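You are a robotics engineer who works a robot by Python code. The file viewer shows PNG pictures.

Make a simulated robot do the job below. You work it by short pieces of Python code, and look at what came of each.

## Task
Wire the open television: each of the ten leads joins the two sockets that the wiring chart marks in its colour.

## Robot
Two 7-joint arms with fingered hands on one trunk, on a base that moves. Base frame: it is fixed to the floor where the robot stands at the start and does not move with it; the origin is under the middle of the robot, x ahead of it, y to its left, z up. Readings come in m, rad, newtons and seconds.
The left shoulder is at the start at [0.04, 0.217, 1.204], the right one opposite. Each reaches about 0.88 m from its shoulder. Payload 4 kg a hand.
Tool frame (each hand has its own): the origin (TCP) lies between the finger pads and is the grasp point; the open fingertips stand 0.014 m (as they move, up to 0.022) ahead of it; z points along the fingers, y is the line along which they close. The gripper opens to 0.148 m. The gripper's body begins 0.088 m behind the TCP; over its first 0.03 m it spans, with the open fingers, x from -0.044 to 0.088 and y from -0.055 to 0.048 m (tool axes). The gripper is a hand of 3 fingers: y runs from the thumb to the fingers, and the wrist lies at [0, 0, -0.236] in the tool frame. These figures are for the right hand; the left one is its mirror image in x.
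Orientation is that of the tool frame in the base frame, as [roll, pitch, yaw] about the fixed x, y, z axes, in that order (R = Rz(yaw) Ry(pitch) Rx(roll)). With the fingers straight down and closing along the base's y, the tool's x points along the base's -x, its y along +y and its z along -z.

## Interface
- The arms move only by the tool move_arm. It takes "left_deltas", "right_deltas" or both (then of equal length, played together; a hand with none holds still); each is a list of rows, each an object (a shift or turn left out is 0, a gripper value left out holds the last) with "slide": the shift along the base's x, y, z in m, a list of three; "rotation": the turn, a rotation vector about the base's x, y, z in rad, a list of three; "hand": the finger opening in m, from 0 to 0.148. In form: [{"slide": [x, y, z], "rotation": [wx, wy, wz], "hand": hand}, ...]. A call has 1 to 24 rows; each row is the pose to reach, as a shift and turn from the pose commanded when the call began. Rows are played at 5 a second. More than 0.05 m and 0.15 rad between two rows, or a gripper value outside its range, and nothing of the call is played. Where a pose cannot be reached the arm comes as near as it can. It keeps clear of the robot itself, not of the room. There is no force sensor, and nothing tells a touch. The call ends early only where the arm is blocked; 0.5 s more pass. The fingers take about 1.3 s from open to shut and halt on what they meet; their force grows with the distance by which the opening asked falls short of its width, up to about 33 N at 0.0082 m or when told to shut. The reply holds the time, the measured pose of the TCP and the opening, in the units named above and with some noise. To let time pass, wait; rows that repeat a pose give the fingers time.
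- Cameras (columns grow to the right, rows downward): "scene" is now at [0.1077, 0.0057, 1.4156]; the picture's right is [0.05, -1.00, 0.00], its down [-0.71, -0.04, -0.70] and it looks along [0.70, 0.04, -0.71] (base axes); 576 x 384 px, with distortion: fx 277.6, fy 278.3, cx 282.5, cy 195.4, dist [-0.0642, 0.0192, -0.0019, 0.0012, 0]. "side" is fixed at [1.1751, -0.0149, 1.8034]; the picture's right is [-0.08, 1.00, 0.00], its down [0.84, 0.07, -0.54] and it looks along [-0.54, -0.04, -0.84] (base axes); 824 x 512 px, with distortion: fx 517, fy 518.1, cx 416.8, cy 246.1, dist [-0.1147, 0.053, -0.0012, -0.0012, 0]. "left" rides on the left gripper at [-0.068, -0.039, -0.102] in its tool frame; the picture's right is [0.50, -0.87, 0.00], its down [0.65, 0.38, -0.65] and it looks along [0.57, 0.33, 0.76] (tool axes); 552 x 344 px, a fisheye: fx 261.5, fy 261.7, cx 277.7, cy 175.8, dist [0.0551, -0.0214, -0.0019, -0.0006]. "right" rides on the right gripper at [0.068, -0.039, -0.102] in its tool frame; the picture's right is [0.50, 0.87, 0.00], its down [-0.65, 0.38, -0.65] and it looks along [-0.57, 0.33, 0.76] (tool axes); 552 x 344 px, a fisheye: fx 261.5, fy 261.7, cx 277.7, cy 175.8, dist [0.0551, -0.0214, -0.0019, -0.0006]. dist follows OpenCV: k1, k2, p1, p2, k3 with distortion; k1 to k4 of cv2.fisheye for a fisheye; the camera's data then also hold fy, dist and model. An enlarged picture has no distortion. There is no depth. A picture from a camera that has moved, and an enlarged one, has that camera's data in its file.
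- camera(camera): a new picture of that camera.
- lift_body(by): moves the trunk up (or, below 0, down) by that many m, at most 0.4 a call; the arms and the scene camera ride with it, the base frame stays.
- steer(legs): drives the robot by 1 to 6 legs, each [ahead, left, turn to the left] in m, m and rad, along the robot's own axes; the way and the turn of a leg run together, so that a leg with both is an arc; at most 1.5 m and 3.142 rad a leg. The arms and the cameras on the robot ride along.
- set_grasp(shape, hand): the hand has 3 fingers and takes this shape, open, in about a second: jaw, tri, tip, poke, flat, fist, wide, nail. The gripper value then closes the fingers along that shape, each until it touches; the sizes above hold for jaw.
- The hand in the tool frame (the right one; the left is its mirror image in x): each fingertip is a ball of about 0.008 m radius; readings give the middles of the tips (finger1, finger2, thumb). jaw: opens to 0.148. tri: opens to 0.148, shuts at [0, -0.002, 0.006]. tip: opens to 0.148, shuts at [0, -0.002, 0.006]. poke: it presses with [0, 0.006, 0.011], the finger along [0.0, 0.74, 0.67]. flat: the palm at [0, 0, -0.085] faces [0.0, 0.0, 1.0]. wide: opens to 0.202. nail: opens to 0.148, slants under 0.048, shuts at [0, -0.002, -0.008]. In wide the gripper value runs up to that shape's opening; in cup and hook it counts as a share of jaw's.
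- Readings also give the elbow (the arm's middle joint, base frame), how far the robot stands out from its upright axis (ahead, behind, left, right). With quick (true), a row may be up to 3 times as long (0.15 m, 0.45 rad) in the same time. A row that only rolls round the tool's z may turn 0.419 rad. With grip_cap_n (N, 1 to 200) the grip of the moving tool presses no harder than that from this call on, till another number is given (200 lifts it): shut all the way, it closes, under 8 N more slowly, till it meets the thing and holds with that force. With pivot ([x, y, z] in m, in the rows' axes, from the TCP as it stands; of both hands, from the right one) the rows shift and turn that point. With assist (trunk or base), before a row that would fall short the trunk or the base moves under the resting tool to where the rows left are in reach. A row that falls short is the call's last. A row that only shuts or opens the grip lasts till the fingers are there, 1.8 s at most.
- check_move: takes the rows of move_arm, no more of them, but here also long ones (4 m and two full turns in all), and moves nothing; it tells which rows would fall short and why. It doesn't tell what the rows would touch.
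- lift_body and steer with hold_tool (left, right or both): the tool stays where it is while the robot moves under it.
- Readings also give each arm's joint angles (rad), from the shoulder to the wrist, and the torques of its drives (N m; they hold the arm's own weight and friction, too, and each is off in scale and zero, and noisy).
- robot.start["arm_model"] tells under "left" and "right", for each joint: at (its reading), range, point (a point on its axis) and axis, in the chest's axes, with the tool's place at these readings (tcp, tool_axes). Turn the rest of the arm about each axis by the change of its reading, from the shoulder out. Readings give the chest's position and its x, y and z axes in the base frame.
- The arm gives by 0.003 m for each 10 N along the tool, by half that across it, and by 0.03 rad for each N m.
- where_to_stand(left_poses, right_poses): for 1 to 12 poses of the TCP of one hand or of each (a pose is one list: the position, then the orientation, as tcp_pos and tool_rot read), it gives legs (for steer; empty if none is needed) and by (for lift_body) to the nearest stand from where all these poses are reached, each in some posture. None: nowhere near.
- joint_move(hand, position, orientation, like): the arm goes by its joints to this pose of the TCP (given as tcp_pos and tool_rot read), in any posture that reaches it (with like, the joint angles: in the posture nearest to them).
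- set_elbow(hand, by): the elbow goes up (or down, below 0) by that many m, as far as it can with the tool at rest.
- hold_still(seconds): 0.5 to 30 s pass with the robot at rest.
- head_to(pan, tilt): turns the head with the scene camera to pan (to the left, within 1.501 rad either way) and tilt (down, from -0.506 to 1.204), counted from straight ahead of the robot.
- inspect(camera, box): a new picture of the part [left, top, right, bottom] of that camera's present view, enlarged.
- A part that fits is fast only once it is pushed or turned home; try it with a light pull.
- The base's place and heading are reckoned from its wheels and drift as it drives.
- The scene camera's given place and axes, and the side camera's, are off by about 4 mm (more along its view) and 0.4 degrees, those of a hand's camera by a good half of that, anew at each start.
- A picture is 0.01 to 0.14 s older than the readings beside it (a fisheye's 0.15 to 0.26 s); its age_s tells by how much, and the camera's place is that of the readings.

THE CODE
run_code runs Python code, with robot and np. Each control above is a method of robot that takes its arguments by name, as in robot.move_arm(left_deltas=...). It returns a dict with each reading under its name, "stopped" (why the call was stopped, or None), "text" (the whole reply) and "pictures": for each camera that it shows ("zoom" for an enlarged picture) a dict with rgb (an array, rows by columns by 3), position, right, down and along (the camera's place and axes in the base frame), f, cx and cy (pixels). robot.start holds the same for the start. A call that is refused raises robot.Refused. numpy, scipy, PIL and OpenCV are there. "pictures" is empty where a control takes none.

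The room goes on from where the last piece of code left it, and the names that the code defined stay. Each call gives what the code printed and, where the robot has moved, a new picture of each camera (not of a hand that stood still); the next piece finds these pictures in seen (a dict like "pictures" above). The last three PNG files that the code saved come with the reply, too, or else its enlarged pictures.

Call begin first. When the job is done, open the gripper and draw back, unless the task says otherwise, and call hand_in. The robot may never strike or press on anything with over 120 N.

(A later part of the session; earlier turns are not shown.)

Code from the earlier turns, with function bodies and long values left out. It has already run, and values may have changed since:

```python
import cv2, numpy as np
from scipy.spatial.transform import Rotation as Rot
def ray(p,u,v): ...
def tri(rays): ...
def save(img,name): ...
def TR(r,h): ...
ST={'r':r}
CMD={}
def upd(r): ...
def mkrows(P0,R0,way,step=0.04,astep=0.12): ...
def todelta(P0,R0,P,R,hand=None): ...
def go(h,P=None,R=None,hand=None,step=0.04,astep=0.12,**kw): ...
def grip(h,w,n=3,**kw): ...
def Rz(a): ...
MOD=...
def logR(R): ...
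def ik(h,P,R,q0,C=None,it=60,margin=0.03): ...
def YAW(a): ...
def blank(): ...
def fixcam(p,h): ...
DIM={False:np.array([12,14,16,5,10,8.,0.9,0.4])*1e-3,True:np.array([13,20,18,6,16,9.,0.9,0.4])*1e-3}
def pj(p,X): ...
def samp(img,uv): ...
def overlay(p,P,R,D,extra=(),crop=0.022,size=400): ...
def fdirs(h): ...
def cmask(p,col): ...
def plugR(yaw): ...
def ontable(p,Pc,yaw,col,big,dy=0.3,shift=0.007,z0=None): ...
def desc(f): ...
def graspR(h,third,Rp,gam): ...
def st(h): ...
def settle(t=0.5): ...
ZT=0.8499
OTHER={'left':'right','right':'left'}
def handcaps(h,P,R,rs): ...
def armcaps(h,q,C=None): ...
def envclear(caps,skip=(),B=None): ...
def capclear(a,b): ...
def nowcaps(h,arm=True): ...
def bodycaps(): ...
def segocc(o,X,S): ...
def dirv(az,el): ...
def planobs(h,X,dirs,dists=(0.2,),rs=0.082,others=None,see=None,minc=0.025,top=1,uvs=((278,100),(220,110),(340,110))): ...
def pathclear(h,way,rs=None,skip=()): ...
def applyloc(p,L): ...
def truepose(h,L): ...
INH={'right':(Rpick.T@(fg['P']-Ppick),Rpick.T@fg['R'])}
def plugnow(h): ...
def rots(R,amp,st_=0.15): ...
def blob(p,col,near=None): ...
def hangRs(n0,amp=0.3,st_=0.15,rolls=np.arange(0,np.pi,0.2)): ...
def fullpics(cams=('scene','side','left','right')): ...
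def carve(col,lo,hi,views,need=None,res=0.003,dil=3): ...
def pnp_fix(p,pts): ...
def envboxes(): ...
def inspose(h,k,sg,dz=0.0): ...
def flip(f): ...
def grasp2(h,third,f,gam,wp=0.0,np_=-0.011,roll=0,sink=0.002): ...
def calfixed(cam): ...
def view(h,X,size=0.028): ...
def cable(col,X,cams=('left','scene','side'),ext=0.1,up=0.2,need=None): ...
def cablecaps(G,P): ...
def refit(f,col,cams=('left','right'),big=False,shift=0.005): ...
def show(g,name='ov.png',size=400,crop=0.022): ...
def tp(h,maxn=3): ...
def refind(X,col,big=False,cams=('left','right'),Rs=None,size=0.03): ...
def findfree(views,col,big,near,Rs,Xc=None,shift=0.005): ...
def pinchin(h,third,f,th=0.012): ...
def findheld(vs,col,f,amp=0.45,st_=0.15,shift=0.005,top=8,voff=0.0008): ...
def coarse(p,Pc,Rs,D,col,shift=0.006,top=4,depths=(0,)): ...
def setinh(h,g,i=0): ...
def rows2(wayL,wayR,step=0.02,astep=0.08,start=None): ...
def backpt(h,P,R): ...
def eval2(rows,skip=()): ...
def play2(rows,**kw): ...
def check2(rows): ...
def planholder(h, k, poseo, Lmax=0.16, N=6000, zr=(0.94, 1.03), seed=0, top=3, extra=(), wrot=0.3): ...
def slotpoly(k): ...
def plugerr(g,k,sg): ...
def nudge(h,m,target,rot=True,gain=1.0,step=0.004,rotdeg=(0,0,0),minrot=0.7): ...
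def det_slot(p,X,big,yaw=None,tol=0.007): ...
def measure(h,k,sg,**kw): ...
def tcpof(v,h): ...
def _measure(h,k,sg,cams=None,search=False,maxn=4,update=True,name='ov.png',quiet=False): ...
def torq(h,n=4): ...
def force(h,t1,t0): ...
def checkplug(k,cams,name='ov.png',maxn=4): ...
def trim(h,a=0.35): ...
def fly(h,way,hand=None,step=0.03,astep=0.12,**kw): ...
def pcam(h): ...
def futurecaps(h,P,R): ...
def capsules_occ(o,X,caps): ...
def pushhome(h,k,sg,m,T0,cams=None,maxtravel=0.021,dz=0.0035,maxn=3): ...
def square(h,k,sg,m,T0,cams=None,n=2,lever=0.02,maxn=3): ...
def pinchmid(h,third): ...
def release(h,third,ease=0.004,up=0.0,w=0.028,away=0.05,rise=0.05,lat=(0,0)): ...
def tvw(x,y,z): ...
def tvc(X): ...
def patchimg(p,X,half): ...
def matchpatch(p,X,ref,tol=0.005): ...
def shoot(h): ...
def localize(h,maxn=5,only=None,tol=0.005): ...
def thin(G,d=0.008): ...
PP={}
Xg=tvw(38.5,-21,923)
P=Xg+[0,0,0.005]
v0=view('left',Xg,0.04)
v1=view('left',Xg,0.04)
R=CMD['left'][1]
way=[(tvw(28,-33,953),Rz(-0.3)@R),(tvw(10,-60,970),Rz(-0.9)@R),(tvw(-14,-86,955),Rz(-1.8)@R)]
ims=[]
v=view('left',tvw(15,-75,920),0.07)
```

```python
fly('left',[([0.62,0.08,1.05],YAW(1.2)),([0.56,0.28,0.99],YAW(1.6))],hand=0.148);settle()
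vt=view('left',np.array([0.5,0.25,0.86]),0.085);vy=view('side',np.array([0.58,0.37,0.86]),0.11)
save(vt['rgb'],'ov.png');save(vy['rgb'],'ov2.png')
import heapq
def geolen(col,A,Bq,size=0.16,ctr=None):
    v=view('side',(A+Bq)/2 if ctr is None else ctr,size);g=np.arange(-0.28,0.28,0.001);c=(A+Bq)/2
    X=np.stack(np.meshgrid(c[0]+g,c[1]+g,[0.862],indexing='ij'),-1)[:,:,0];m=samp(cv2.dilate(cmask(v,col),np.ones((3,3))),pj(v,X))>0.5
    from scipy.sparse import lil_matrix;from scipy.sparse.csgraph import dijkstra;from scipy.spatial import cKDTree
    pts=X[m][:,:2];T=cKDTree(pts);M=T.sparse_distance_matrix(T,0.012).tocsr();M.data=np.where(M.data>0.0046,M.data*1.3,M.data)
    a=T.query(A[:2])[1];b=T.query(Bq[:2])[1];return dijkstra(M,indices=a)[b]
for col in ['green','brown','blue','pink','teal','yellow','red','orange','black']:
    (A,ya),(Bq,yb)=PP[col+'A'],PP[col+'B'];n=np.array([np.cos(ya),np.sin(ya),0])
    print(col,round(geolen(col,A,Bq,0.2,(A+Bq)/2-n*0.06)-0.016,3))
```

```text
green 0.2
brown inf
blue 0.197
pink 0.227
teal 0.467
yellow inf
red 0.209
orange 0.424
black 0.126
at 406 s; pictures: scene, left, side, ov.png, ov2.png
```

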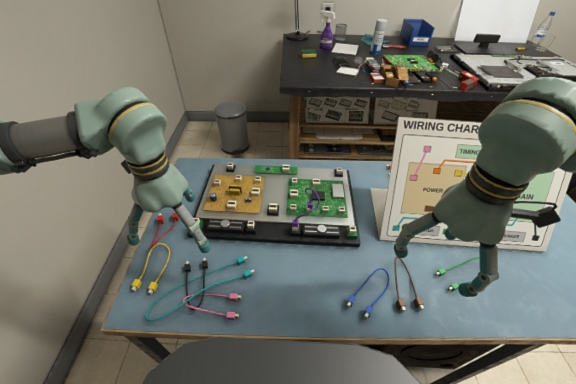

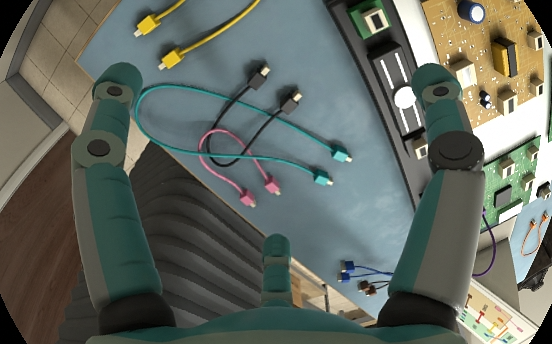

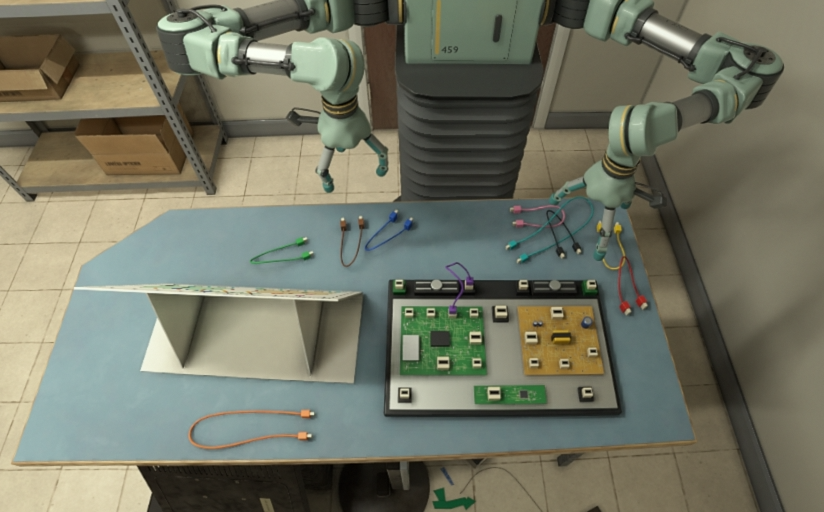

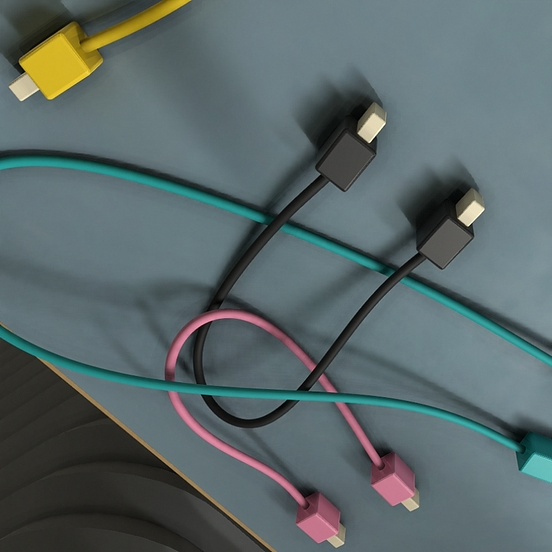

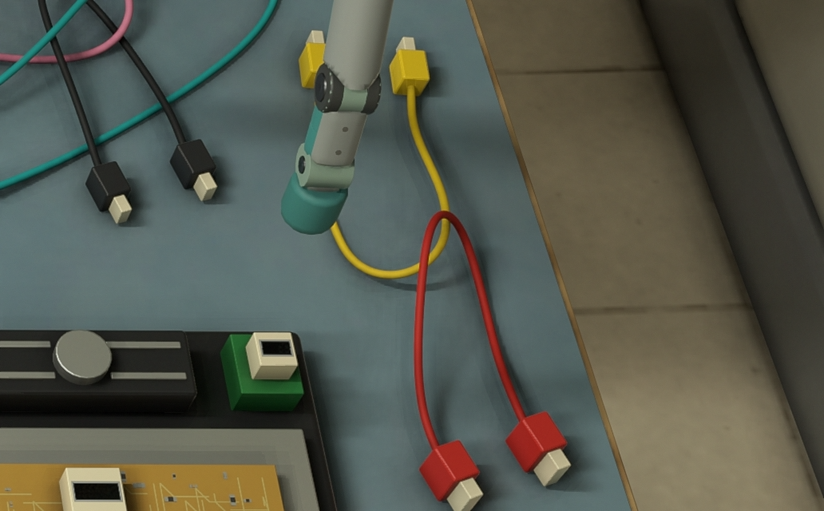

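```python
src17=r'''
def chk(h,way):
    P0,R0_=CMD[h];rows=mkrows(P0,R0_,way,0.2,0.9);rows=rows[:24]
    return robot.check_move(**{h+'_deltas':[todelta(P0,R0_,P,R) for P,R in rows]})['text'].split('\n')[0]
def route(h,tgt,rs=None,minenv=0.01,mino=0.02,zs=(1.0,1.08),skip=(),verbose=False,extra=None):
    P0,R0_=CMD[h];P1,R1=np.array(tgt[0],float),tgt[1];opts=[[(P1,R1)]]
    rv=logR(R1@R0_.T)
    for z in zs:
        A=np.r_[P0[:2],max(z,P0[2])];Bq=np.r_[P1[:2],max(z,P1[2])]
        opts.append([(A,R0_),(Bq,R1),(P1,R1)])
        for a in (2.1,-2.1):
            Rm=R0_@Rz(a);zt=Rot.align_vectors([R0_[:,2]+R1[:,2]+[0,0,-1]],[Rm[:,2]])[0].as_matrix()
            opts.append([(A,R0_),((A+Bq)/2,zt@Rm),(Bq,R1),(P1,R1)])
            opts.append([(A,R0_),((2*A+Bq)/3,zt@Rm),((A+2*Bq)/3,zt@Rm@Rz(a)),(Bq,R1),(P1,R1)])
    e0=envclear(nowcaps(h,False),skip)[0];o0=capclear(nowcaps(h,False),nowcaps(OTHER[h]))
    for w in opts:
        c=pathclear(h,w,rs,skip)
        if verbose: print(len(w),c)
        if c['ik'] and c['env'][0]>min(minenv,e0-0.002) and c['other']>min(mino,o0-0.002) and c['arm'][0]>0.0:
            t=chk(h,w)
            if t.startswith('every'): print('route',len(w),c);return w
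            if verbose: print(t)
    print('no route');return None
def locate(h,X,yaw,col,big,dy=0.3,shift=0.008):
    v=view(h,X,0.032);f=ontable(v,X,yaw,col,big,dy,shift);f['views']=[v];print(desc(f));return f
def flat(f):
    g=dict(f);g['R']=plugR(np.arctan2(f['R'][1,2],f['R'][0,2]));g['P']=f['P'].copy();return g
def pickpose(h,third,f,gam,r_=0.021,hgt=0.0088,np_=-0.0115,th=None):
    # open fingertip centres hgt above the surface under the plug
    D=f['D'];R=graspR(h,third,f['R'],gam);pin=f['P']+f['R']@np.array([0,hgt-D[1]/2,np_-0.5*(r_-0.015)*np.sin(gam)])
    return pin+R@(fdirs(h)[third]*0.5*r_-np.array([0,0,0.006])),R
'''
exec(src17)
def guess(name):
    A,y=PP[name];big=name[:-1] in('brown','red','blue');D=DIM[big];R=plugR(y)
    return dict(P=np.r_[A[:2],ZT+D[1]/2]+R[:,2]*D[2]/2,R=R,D=D)
fs={n:locate('side',PP[n][0],PP[n][1],'green',False) for n in('greenA','greenB')}
for n in fs:
  for third in(0,2):
    P,R=pickpose('right',third,flat(fs[n]),np.radians(40));print(n,third,envclear(handcaps('right',P,R,0.021),skip=('table',)),ik('right',P,R,[1.1,0.66,-1.49,1.7,-1.49,0.95,-1.26 if third==2 else 0.8]))
save(np.hstack([overlay(f['views'][0],f['P'],f['R'],f['D']) for f in fs.values()]),'ov.png')
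```

```text
P [ 0.5718 -0.3172  0.8568] n [-0.488   0.8726  0.0211] w [ 0.0334 -0.0055  0.9994] inl 72/94 rms 0.051
P [ 0.6062 -0.2969  0.8568] n [-0.4931  0.8696  0.0235] w [ 0.0329 -0.0083  0.9994] inl 75/94 rms 0.050
greenA 0 (0.0398, 'chart') (array([ 1.231 ,  1.0716, -1.703 ,  1.131 , -1.3214,  1.8499,  1.4592]), True)
greenA 2 (0.0398, 'chart') (array([ 1.1581,  1.0738, -1.5728,  1.1305, -1.4035,  1.894 , -2.719 ]), True)
greenB 0 (0.0091, 'chart') (array([ 1.2643,  0.9523, -1.7356,  0.9843, -1.3155,  1.9002,  1.4203]), True)
greenB 2 (0.0091, 'chart') (array([ 1.201 ,  0.9555, -1.6024,  0.9833, -1.4146,  1.9471, -2.7576]), True)
at 406 s; pictures: ov.png
```

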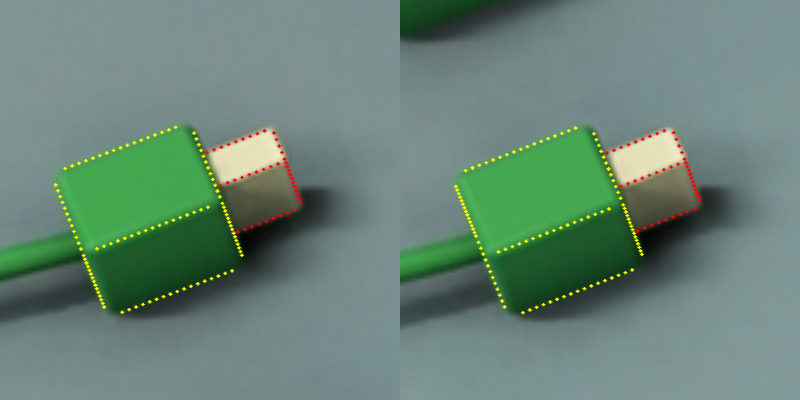

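```python
src18=r'''
def prepick(h,third,f,gam,col,big,w=0.026,z0=None):
    P,R=pickpose(h,third,flat(f),gam,r_=w/2+0.008);pre=P-R[:,2]*0.028+[0,0,0.008]
    way=route(h,(pre+[0,0,0.04],R),rs=0.022)
    if way is None: return None
    grip(h,w,n=2,grip_cap_n=10)
    if not fly(h,way): return None
    fly(h,[(pre,R)],step=0.012);settle();trim(h,0.5);st(h)
    g=locate(h,f['P']-f['R'][:,2]*f['D'][2]/2,np.arctan2(f['R'][1,2],f['R'][0,2]),col,big,dy=0.1,shift=0.005)
    show(g);print('vs first fix',(g['P']-f['P'])*1000);return g
def dopick(h,third,f,gam,w=0.026,lift=0.03,np_=-0.0115,hgt=0.0088,cap=10):
    P,R=pickpose(h,third,flat(f),gam,r_=w/2+0.008,np_=np_,hgt=hgt)
    go(h,P+[0,0,0.013]-np.r_[R[:2,2],0]*0.004,R,step=0.008);go(h,P,R,step=0.004);settle()
    print('at grasp',(TR(ST['r'],h)[0]-P)*1000)
    w1=f['D'][0]+0.0045
    P0,R0_=CMD[h];dz=0.5*(w-w1)/2*np.cos(gam)
    r=upd(robot.move_arm(**{h+'_deltas':[{"slide":[0,0,-dz*a],"hand":w+(w1-w)*b} for a,b in((0,0.5),(0.3,1),(0.7,1),(1,1),(1,1))]},grip_cap_n=cap));CMD[h]=(P0+[0,0,-dz],R0_)
    go(h,CMD[h][0]+[0,0,-0.001],hand=0.0);grip(h,0.0,n=3);settle();Pm,Rm=TR(ST['r'],h)
    print('tips in plug',[np.round(f['R'].T@(Pm+Rm@t-f['P'])*1000,1).tolist() for t in np.array(ST['r'][h+'_fingertips'])])
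    INH[h]=(Rm.T@(f['P']-Pm),Rm.T@f['R'])
    go(h,CMD[h][0]+[0,0,lift],step=0.006);settle();st(h)
'''
exec(src18)
GAM=np.radians(40)
f=prepick('right',0,fs['greenA'],GAM,'green',False)
```

```text
route 1 {'ik': True, 'env': (0.0557, 'chartbk'), 'other': 0.3572, 'arm': (0.0607, 'chartbk'), 'q': array([ 1.34,  1.12, -1.65,  1.13, -1.44,  2.05,  1.44])}
right tcp [0.5888, -0.3462, 0.8967] q [1.244, 1.084, -1.621, 1.073, -1.44, 2.007, 1.391] elbow [0.4125, -0.4924, 1.1506] w 0.0254 tips r [0.0211 0.0207 0.0207]
P [ 0.5728 -0.3167  0.8562] n [-0.5059  0.8626  0.0011] w [-0.0021 -0.0025  1.    ] inl 68/70 rms 0.041
vs first fix [ 0.9776  0.5606 -0.6405]
at 415 s; pictures: scene, right, side, ov.png
```

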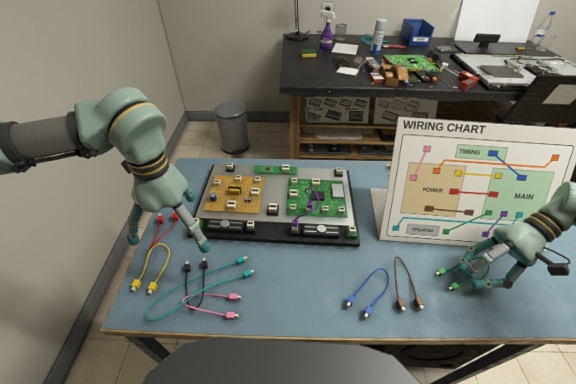

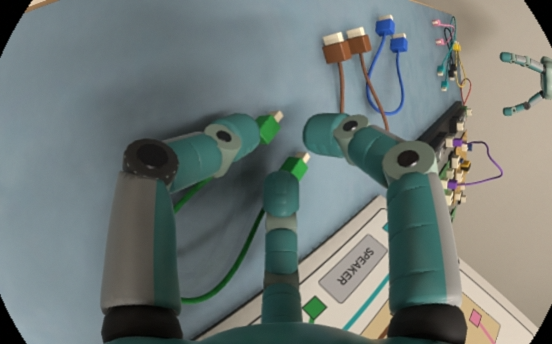

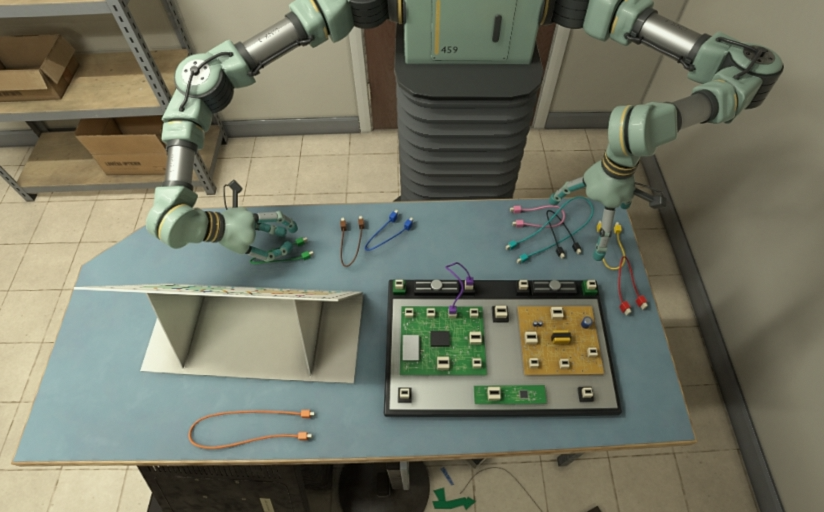

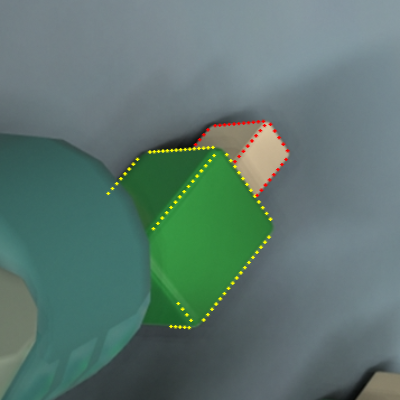

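```python
f['P'][2]=0.8566
dopick('right',0,f,GAM)
X,Rp=plugnow('right')
save(np.hstack([view('right',X-Rp[:,2]*0.008,0.03)['rgb'],cv2.resize(view('scene',X,0.04)['rgb'],(828,552))]),'ov.png')
```

```text
at grasp [-0.0776 -0.5028 -0.15  ]
tips in plug [[-1.7, 15.2, -6.4], [-13.8, 5.6, -10.6], [9.3, 3.3, -12.0]]
right tcp [0.579, -0.3275, 0.8982] q [1.225, 1.107, -1.588, 1.19, -1.419, 1.934, 1.492] elbow [0.4074, -0.5008, 1.1509] w 0.0143 tips r [0.0056 0.0129 0.013 ]
at 424 s; pictures: scene, right, side, ov.png
```

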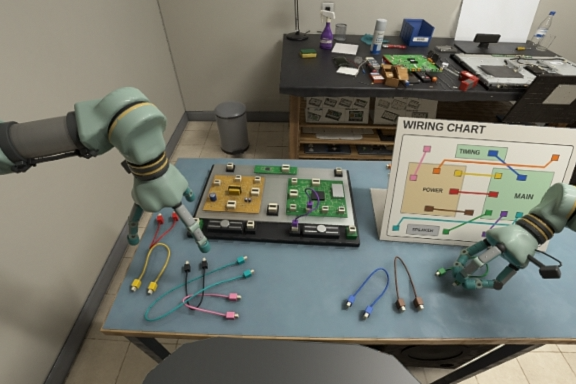

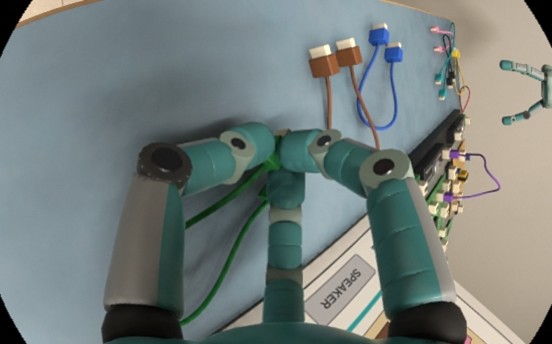

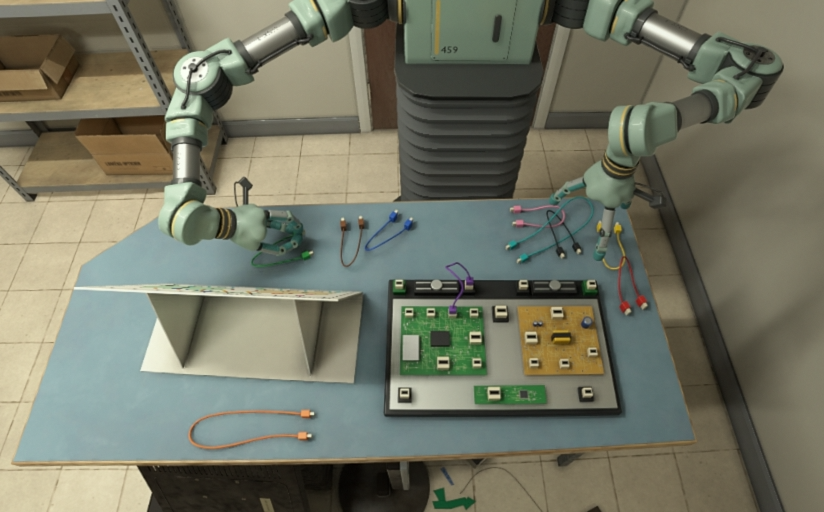

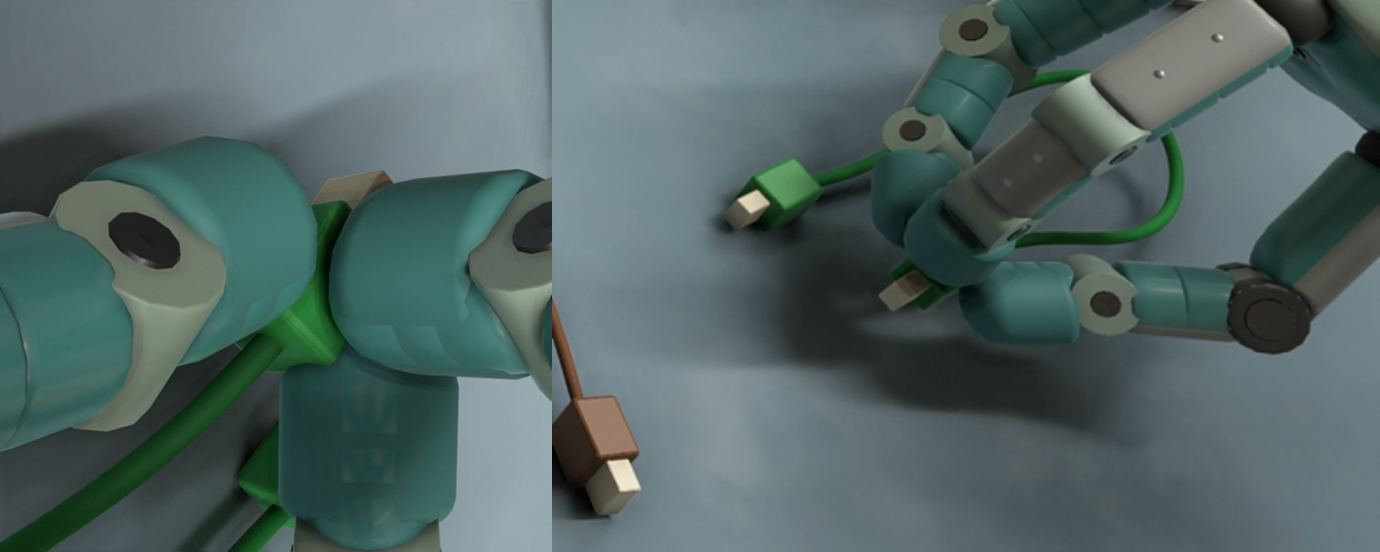

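```python
def holdR(h,third,lean,az):
    # hand leans toward azimuth az (third finger on the low side)
    u=np.array([np.cos(az),np.sin(az),0]);n=np.array([0,0,-1.]);return graspR(h,third,np.array([np.cross(u,n),u,n]).T,lean)
Rh=holdR('right',0,np.radians(55),np.radians(-90))
way=[(np.array([0.56,-0.3,1.0]),CMD['right'][1]),(np.array([0.55,-0.25,1.12]),holdR('right',0,0,np.radians(150))),(np.array([0.56,-0.15,1.14]),holdR('right',0,0.3,np.radians(-120))),(np.array([0.58,-0.02,1.14]),Rh)]
print(pathclear('right',way),chk('right',way))
fly('right',way,step=0.015,astep=0.1);st('right')
Xh=np.array([0.59,0.0,1.02])
o=planobs('left',Xh,[dirv(np.radians(a),np.radians(e)) for a in(-70,-60) for e in(5,15)],dists=(0.26,),minc=0.04,uvs=((278,110),));w=route('left',o[0]);fly('left',w);settle(2.0)
blank()
```

```text
{'ik': True, 'env': (0.0564, 'table'), 'other': 0.2343, 'arm': (0.0629, 'chartbk'), 'q': array([ 1.43,  0.91, -1.17,  2.08, -1.48,  1.12,  0.36])} every row is in reach
right tcp [0.5795, -0.0194, 1.1394] q [1.4, 0.927, -1.138, 2.107, -1.504, 1.122, 0.379] elbow [0.4652, -0.4571, 1.1907] w 0.0147 tips r [0.0078 0.0115 0.0131]
route 1 {'ik': True, 'env': (0.0938, 'teal2'), 'other': 0.0504, 'arm': (0.2122, 'table'), 'q': array([ 1.17,  0.89, -1.  ,  2.33, -2.02,  1.26,  1.74])}
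at 442 s; pictures: scene, right, left, side, blank.png
```

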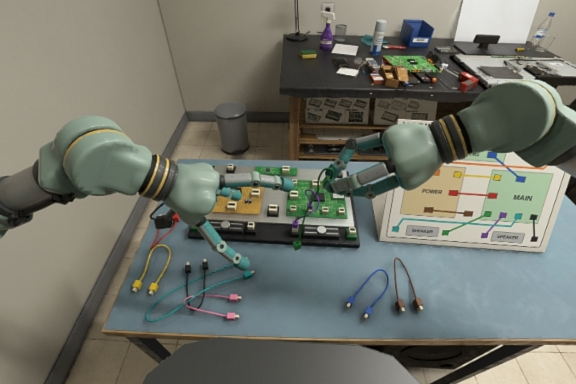

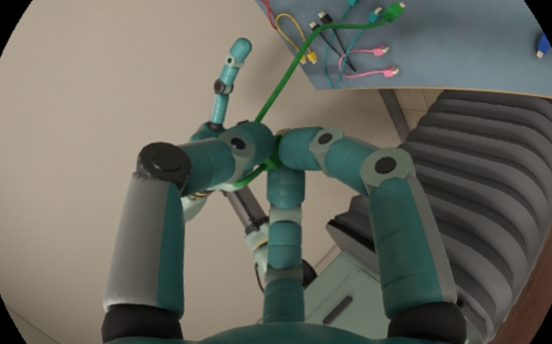

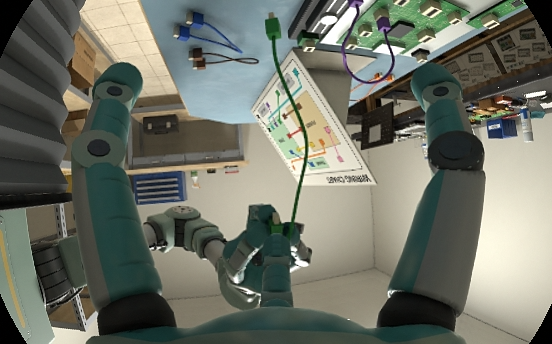

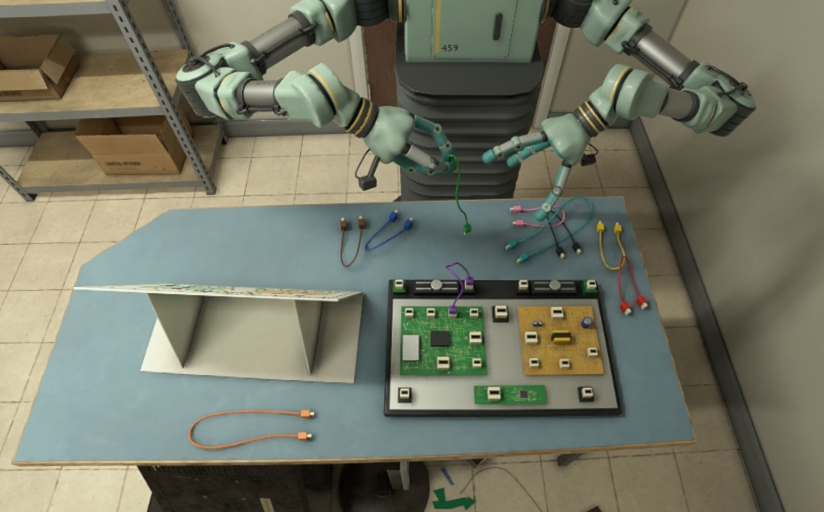

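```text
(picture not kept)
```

```python
src19=r'''
def tripix(**px):
    X,e=tri([ray(fixcam(seen[c],c),*uv) for c,uv in px.items()]);print('tri',X,np.round(np.array(e)*1000,1));return X
def hangfind(col,big,X,cams=('left','right','side'),size=0.035,amp=0.15,n0=(0,0,-1)):
    vs=[view(c,X,size) for c in cams]
    g=findfree(vs,col,big,X,hangRs(n0,amp),Xc=X,shift=0.007);g['views']=vs;print(desc(g),g['offs'].ravel()*1000);show(g,size=330);return g
def planair(h,f,G,faces=(0,1,2,3),gams=(25,30,35,40),thirds=(0,2),top=6,np_=-0.0115,yawoffs=(0,)):
    cc=[(g,g,0.002) for g in G[np.linalg.norm(G-f['P'],axis=1)>0.035]];oc=nowcaps(OTHER[h]);q0=np.array(ST['r'][h+'_joint angles']);P0,R0_=TR(ST['r'],h);out=[];B=envboxes()
    for fc in faces:
      for third in thirds:
        for gm in gams:
          for yo in yawoffs:
            ft=dict(f);ft['R']=Rz(yo)@f['R'];P,R=grasp2(h,third,ft,np.radians(gm),np_=np_,roll=fc*np.pi/2);hc=handcaps(h,P,R,0.025)
            u=(ft['R']@Rz(fc*np.pi/2))[:,1];c1=capclear(hc,cc) if cc else 1;c2=capclear(hc,oc);c3=capclear(hc,bodycaps());c4=envclear(hc,B=B)[0]
            best=None
            for dq in(0,2.1,-2.1,4.2,-4.2):
                qq=q0.copy();qq[6]+=dq
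                if abs(qq[6])>3: continue
                q,ok=ik(h,P,R,qq)
                if ok:
                    mg=np.min(np.abs(MOD[h]['rng']-q[:,None]))
                    if best is None or mg>best[0]:best=(mg,q)
            if best is None or c2<0.012 or c3<0.03 or c4<0.02 or capclear(armcaps(h,best[1]),oc)<0.02: continue
            out.append(dict(face=fc,third=third,gam=gm,yo=yo,az=round(np.degrees(np.arctan2(u[1],u[0]))),cable=round(c1,3),other=round(c2,3),mg=round(best[0],2),q7=round(best[1][6],2),q6=round(best[1][5],2)))
    for o in out[:40]: print(o)
    return out
'''
exec(src19)
X=tripix(scene=(297,244),side=(467,228),left=(272,28),right=(395,12))
d=np.array([0,0.02,1.0-X[2]]);fly('right',[(CMD['right'][0]+d,CMD['right'][1])],step=0.01);settle(2.0);X=X+d
ff=hangfind('green',False,X,cams=('left','right'))
if ff['R'][1,1]<0: ff=flip(ff)
G=thin(cable('green',ff['P'],cams=('left','scene','side','right'),ext=0.05,up=0.2,need=4));print(np.round((G-ff['P'])*1000).astype(int).tolist(),plugnow('right')[0]-ff['P'])
o=planair('left',ff,G,gams=(25,35))
```

```text
tri [0.578  0.0347 0.9528] [2.1 1.4 1.7 2.3]
P [0.5784 0.0515 0.9922] n [ 0.0003 -0.0092 -1.    ] w [-0.5126  0.8586 -0.0081] inl 132/153 rms 0.037 [-0.4074 -0.2367  0.4957  0.4102  0.2303 -0.4904]
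[[1, -30, 186], [16, -26, 172], [21, -27, 158], [26, -27, 145], [29, -26, 134], [13, -25, 182], [30, -24, 125], [-2, -24, 184], [30, -20, 112], [29, -20, 120], [27, -16, 100], [21, -13, 89], [15, -9, 76], [19, -9, 84], [-1, -4, 3], [10, -6, 64], [-2, -3, 12], [0, -2, 18], [3, -4, 46], [5, -3, 7], [6, -5, 55], [-1, -2, 31], [1, -3, 38], [2, 0, -1], [-4, 3, 3], [-4, 3, 15], [2, 4, 12], [3, 3, 3], [-6, 6, 8], [-1, 4, 21], [0, 8, 6], [-6, 8, 2], [-1, 9, 14]] [ 0.0029 -0.036   0.1861]
{'face': 0, 'third': 0, 'gam': 25, 'yo': 0, 'az': 121, 'cable': 0.021, 'other': 0.06, 'mg': np.float64(0.38), 'q7': np.float64(1.08), 'q6': np.float64(1.53)}
{'face': 0, 'third': 0, 'gam': 35, 'yo': 0, 'az': 121, 'cable': 0.02, 'other': 0.084, 'mg': np.float64(0.29), 'q7': np.float64(1.13), 'q6': np.float64(1.38)}
{'face': 0, 'third': 2, 'gam': 25, 'yo': 0, 'az': 121, 'cable': 0.021, 'other': 0.06, 'mg': np.float64(0.05), 'q7': np.float64(2.95), 'q6': np.float64(1.88)}
{'face': 0, 'third': 2, 'gam': 35, 'yo': 0, 'az': 121, 'cable': 0.02, 'other': 0.084, 'mg': np.float64(0.11), 'q7': np.float64(-2.89), 'q6': np.float64(1.14)}
{'face': 1, 'third': 0, 'gam': 25, 'yo': 0, 'az': 31, 'cable': 0.001, 'other': 0.049, 'mg': np.float64(0.7), 'q7': np.float64(-1.1), 'q6': np.float64(1.88)}
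{'face': 1, 'third': 0, 'gam': 35, 'yo': 0, 'az': 31, 'cable': 0.013, 'other': 0.072, 'mg': np.float64(0.68), 'q7': np.float64(-1.27), 'q6': np.float64(1.98)}
{'face': 1, 'third': 2, 'gam': 25, 'yo': 0, 'az': 31, 'cable': 0.001, 'other': 0.049, 'mg': np.float64(0.7), 'q7': np.float64(0.99), 'q6': np.float64(1.91)}
{'face': 1, 'third': 2, 'gam': 35, 'yo': 0, 'az': 31, 'cable': 0.013, 'other': 0.072, 'mg': np.float64(0.68), 'q7': np.float64(0.83), 'q6': np.float64(1.98)}
at 446 s; pictures: scene, right, side, ov.png
```

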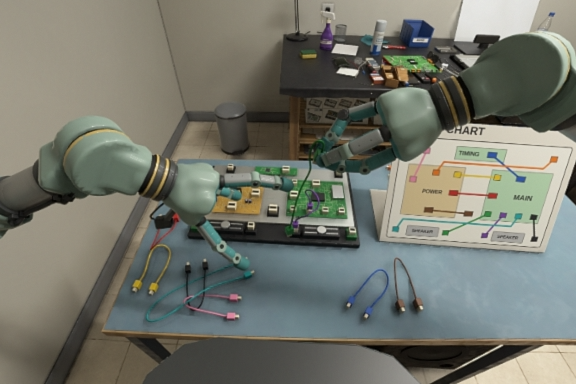

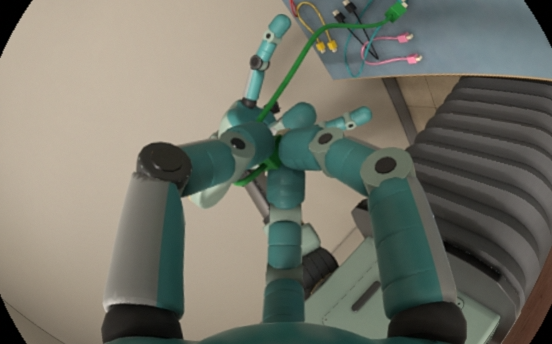

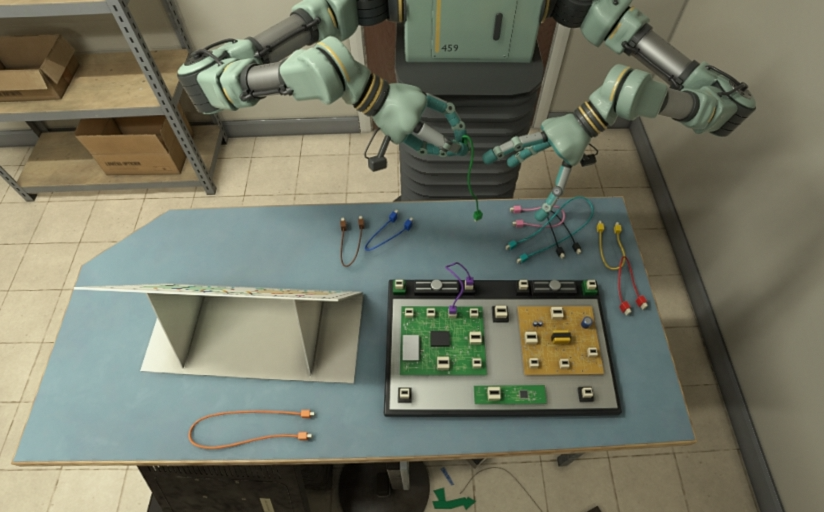

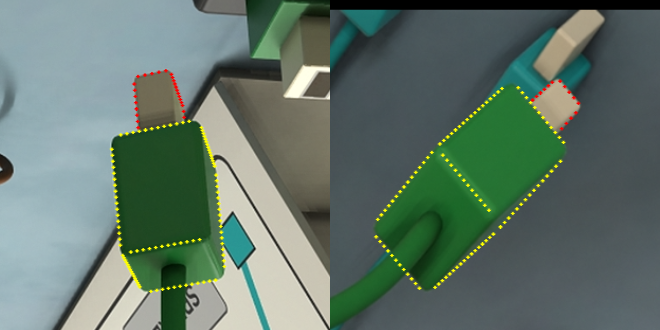

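```python
src20=r'''
def same(g,f):
    return g if g['R'][:,1]@f['R'][:,1]>0 else flip(g)
def refit2(f,col,cams,shift=0.006):
    vs=[view(c,f['P']-f['R'][:,2]*0.004,0.03) for c in cams];D=f['D']
    Rs=[f['R']@cv2.Rodrigues(np.array([a,b,0.]))[0]@Rz(c) for a,b in((0,0),(.12,0),(-.12,0),(0,.12),(0,-.12)) for c in(-.3,-.15,0,.15,.3)]
    g=findfree(vs,col,bool(D[1]>0.017),None,Rs,Xc=f['P']-f['R'][:,2]*D[2]/2,shift=shift);g['views']=vs;g=same(g,f);print(desc(g),np.round(g['offs'].ravel()*1000,1));return g
def airapproach(h,f,col,face,third,gam,np_=-0.0115,w=None,cams=None,yo=0,stand=0.09):
    cams=cams or (h,OTHER[h]);th=f['D'][face%2];w=w or th+0.022
    def pose(g):
        gt=dict(g);gt['R']=Rz(yo)@g['R']
        if 'views' in g and g['views'][0]['h']==h: gt['P']=g['P']+0.5*g['offs'][0]
        return grasp2(h,third,gt,gam,np_=np_,roll=face*np.pi/2)
    P,R=pose(f);u=(f['R']@Rz(face*np.pi/2))[:,1]
    grip(h,w,n=2,grip_cap_n=10)
    way=route(h,(P+u*stand,R),rs=0.026,zs=(1.05,))
    if way is None: return None
    if not fly(h,way+[(P+u*0.03,R)],step=0.02): return None
    settle(1.0);trim(h,0.5);g=refit2(f,col,cams)
    P,R=pose(g);go(h,P,R,step=0.006);settle(1.0);trim(h,0.4)
    for i in range(3):
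        g=refit2(g,col,cams);P,R=pose(g);Pv,Rv=tcpof(g['views'][0],h);Pm=(TR(ST['r'],h)[0]+Pv)/2
        e=(g['R']@Rz(face*np.pi/2)).T@(Pm-P)*1000;print('pinch error (side, out, down)',np.round(e,1))
        if (abs(e[0])<2.5 and abs(e[1])<1.6 and abs(e[2])<1.6) or i==2 or g['inl']<0.7*g['n']: break
        go(h,CMD[h][0]+(P-Pm),step=0.004);settle(1.0)
    show(g,size=330);g['e']=e;return g
def airclose(h,g,col,cams=None,cap=10):
    cams=cams or (h,OTHER[h]);print(grip(h,0.0,n=4,grip_cap_n=cap)[0]);settle(1.0)
    vs=[view(c,g['P']-g['R'][:,2]*0.004,0.03) for c in cams];gh=findheld(vs,col,g);show(gh,size=400);setinh(h,gh)
    P,R=TR(ST['r'],h);print('z in plug',gh['R'].T@R[:,2],'tips',[np.round(gh['R'].T@(P+R@t-gh['P'])*1000,1).tolist() for t in np.array(ST['r'][h+'_fingertips'])]);return gh
'''
exec(src20)
g=airapproach('left',ff,'green',0,0,np.radians(22))
```

```text
route 1 {'ik': True, 'env': (0.1323, 'table'), 'other': 0.0929, 'arm': (0.2177, 'table'), 'q': array([ 1.46,  0.77, -1.41,  2.32, -2.2 ,  1.58,  1.02])}
P [0.5779 0.0526 0.9909] n [ 0.0026 -0.017  -0.9999] w [-0.5132  0.8581 -0.0159] inl 116/124 rms 0.046 [ 0.7 -0.   0.2 -0.6  0.  -0.2]
P [0.5779 0.0518 0.9908] n [ 0.0022 -0.0083 -1.    ] w [-0.5086  0.8609 -0.0082] inl 153/162 rms 0.047 [ 0.6 -0.5 -0.3 -0.6  0.5  0.3]
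pinch error (side, out, down) [0.  0.6 1. ]
at 457 s; pictures: scene, left, side, ov.png
```

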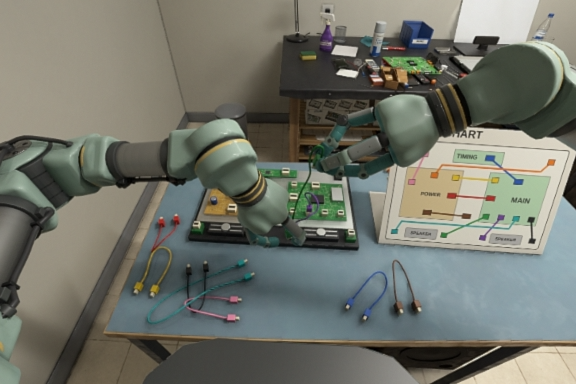

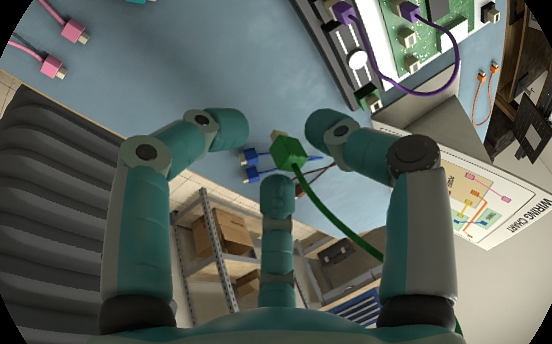

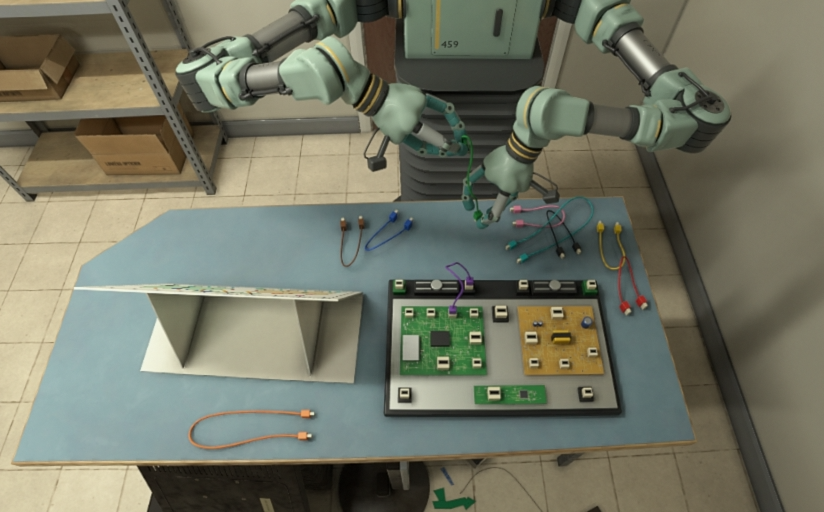

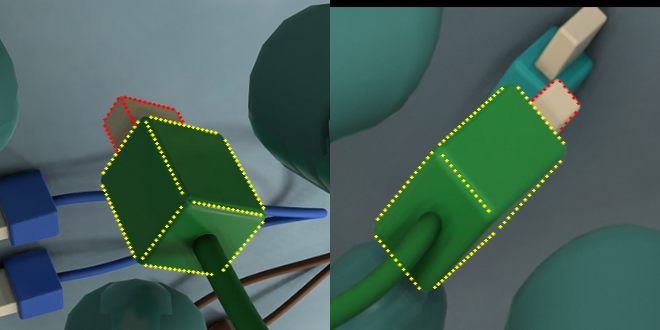

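```python
gh=airclose('left',g,'green')
```

```text
0.0084
P [0.5769 0.0515 0.9914] n [ 0.0405 -0.0115 -0.9991] w [-0.4871  0.8728 -0.0298] inl 82/95 rms 0.048 [ 0.576  -0.4154 -0.1612 -0.6284  0.4008  0.1846]
z in plug [ 0.0214 -0.3673  0.9299] tips [[-0.8, 12.0, -6.9], [11.8, 0.7, -8.6], [-11.9, 1.5, -9.6]]
at 460 s; pictures: scene, left, side, ov.png
```

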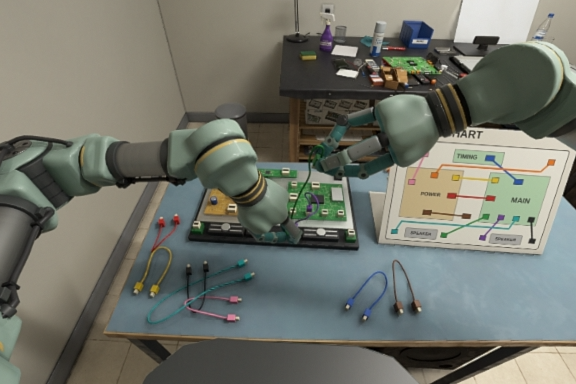

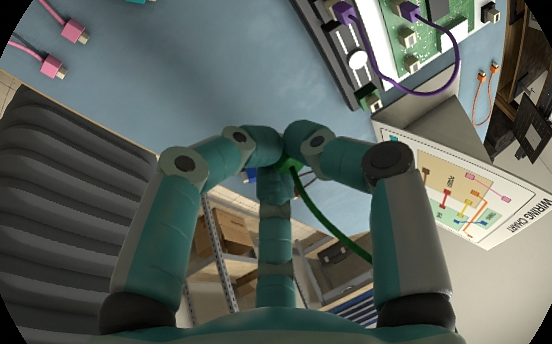

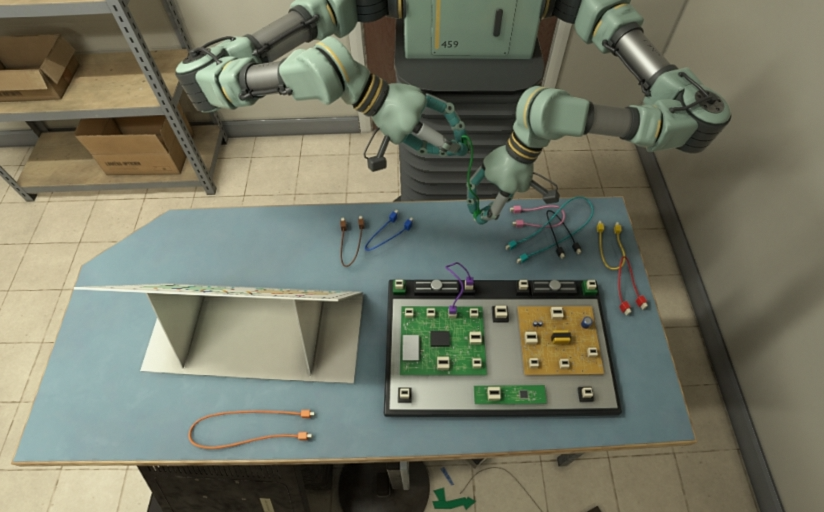

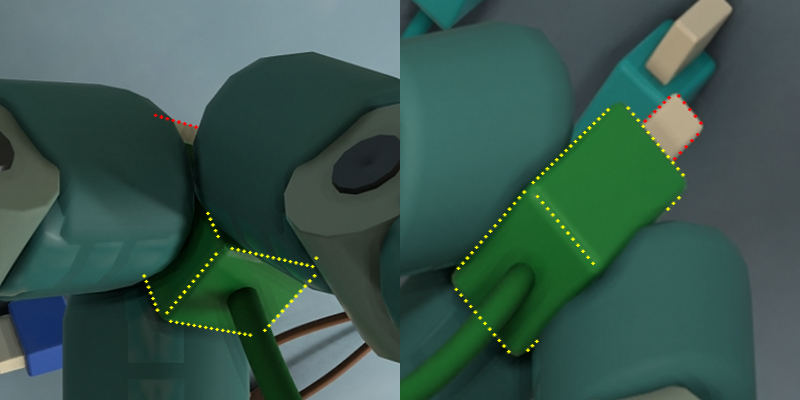

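```python
Rl=holdR('left',0,np.radians(55),np.radians(95));Rr=holdR('right',0,np.radians(40),np.radians(-90))
wl=[(np.array([0.58,0.115,1.06]),holdR('left',0,np.radians(35),np.radians(105))),(np.array([0.58,0.11,1.15]),Rl),(np.array([0.58,0.05,1.2]),Rl)]
wr=[(np.array([0.58,-0.04,1.13]),CMD['right'][1]),(np.array([0.58,-0.04,1.06]),Rr),(np.array([0.58,0.0,1.035]),Rr)]
rows=rows2(wl,wr);e=eval2(rows);print(e,check2(rows)[0])
if e['hands']>0.02 and e['dist']<0.19 and check2(rows)[0].startswith('every'):
    play2(rows);settle()
    grip('right',0.045,n=5);go('right',CMD['right'][0]+[0,-0.09,0],step=0.012);settle(3.0);trim('left');trim('right')
blank()
```

```text
{'env': (0.1172, 'plug_purple2'), 'hands': 0.0705, 'dist': 0.174, 'arm': (0.2124, 'chart'), 'body': 0.171, 'ikleft': True, 'qleft': array([ 1.46,  0.68, -1.05,  1.95, -1.56,  1.29,  0.39]), 'ikright': True, 'qright': array([ 1.38,  0.78, -1.36,  2.08, -1.83,  1.2 ,  0.48])} every row is in reach
at 471 s; pictures: scene, right, left, side, blank.png
```

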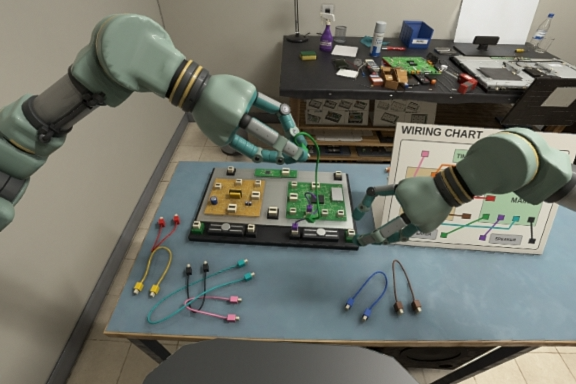

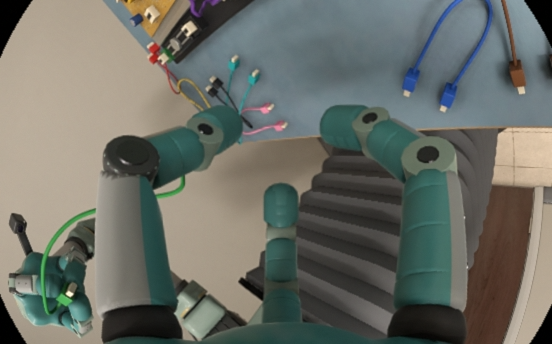

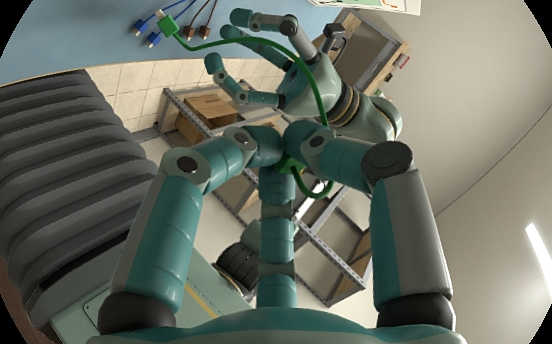

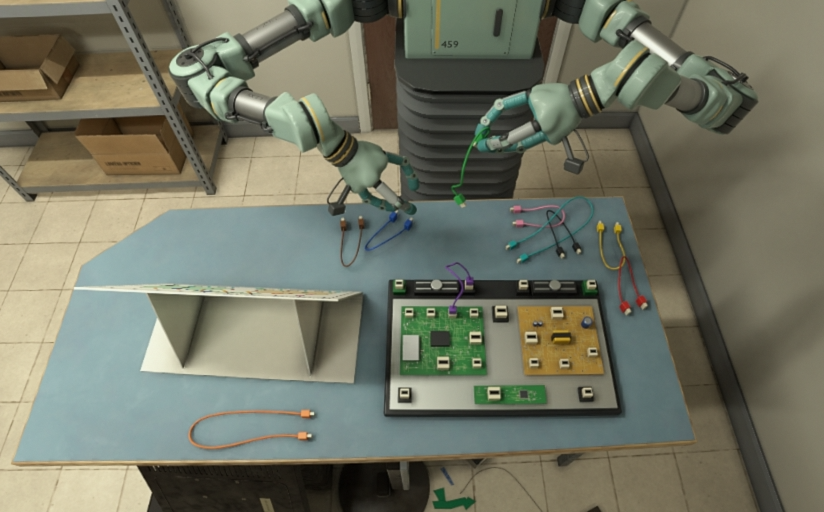

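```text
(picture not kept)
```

```python
X=tripix(side=(459,201),left=(168,25),scene=(314,213))
grip('right',0.1,n=2);settle()
vs=[view(c,X,0.035) for c in('left','right','side','scene')]
save(np.hstack([cv2.resize(v['rgb'],(int(v['rgb'].shape[1]*330/v['rgb'].shape[0]),330)) for v in vs]),'ov.png')
```

```text
tri [0.5869 0.0127 1.0522] [0.7 5.5 5.8]
at 473 s; pictures: scene, right, side, ov.png
```

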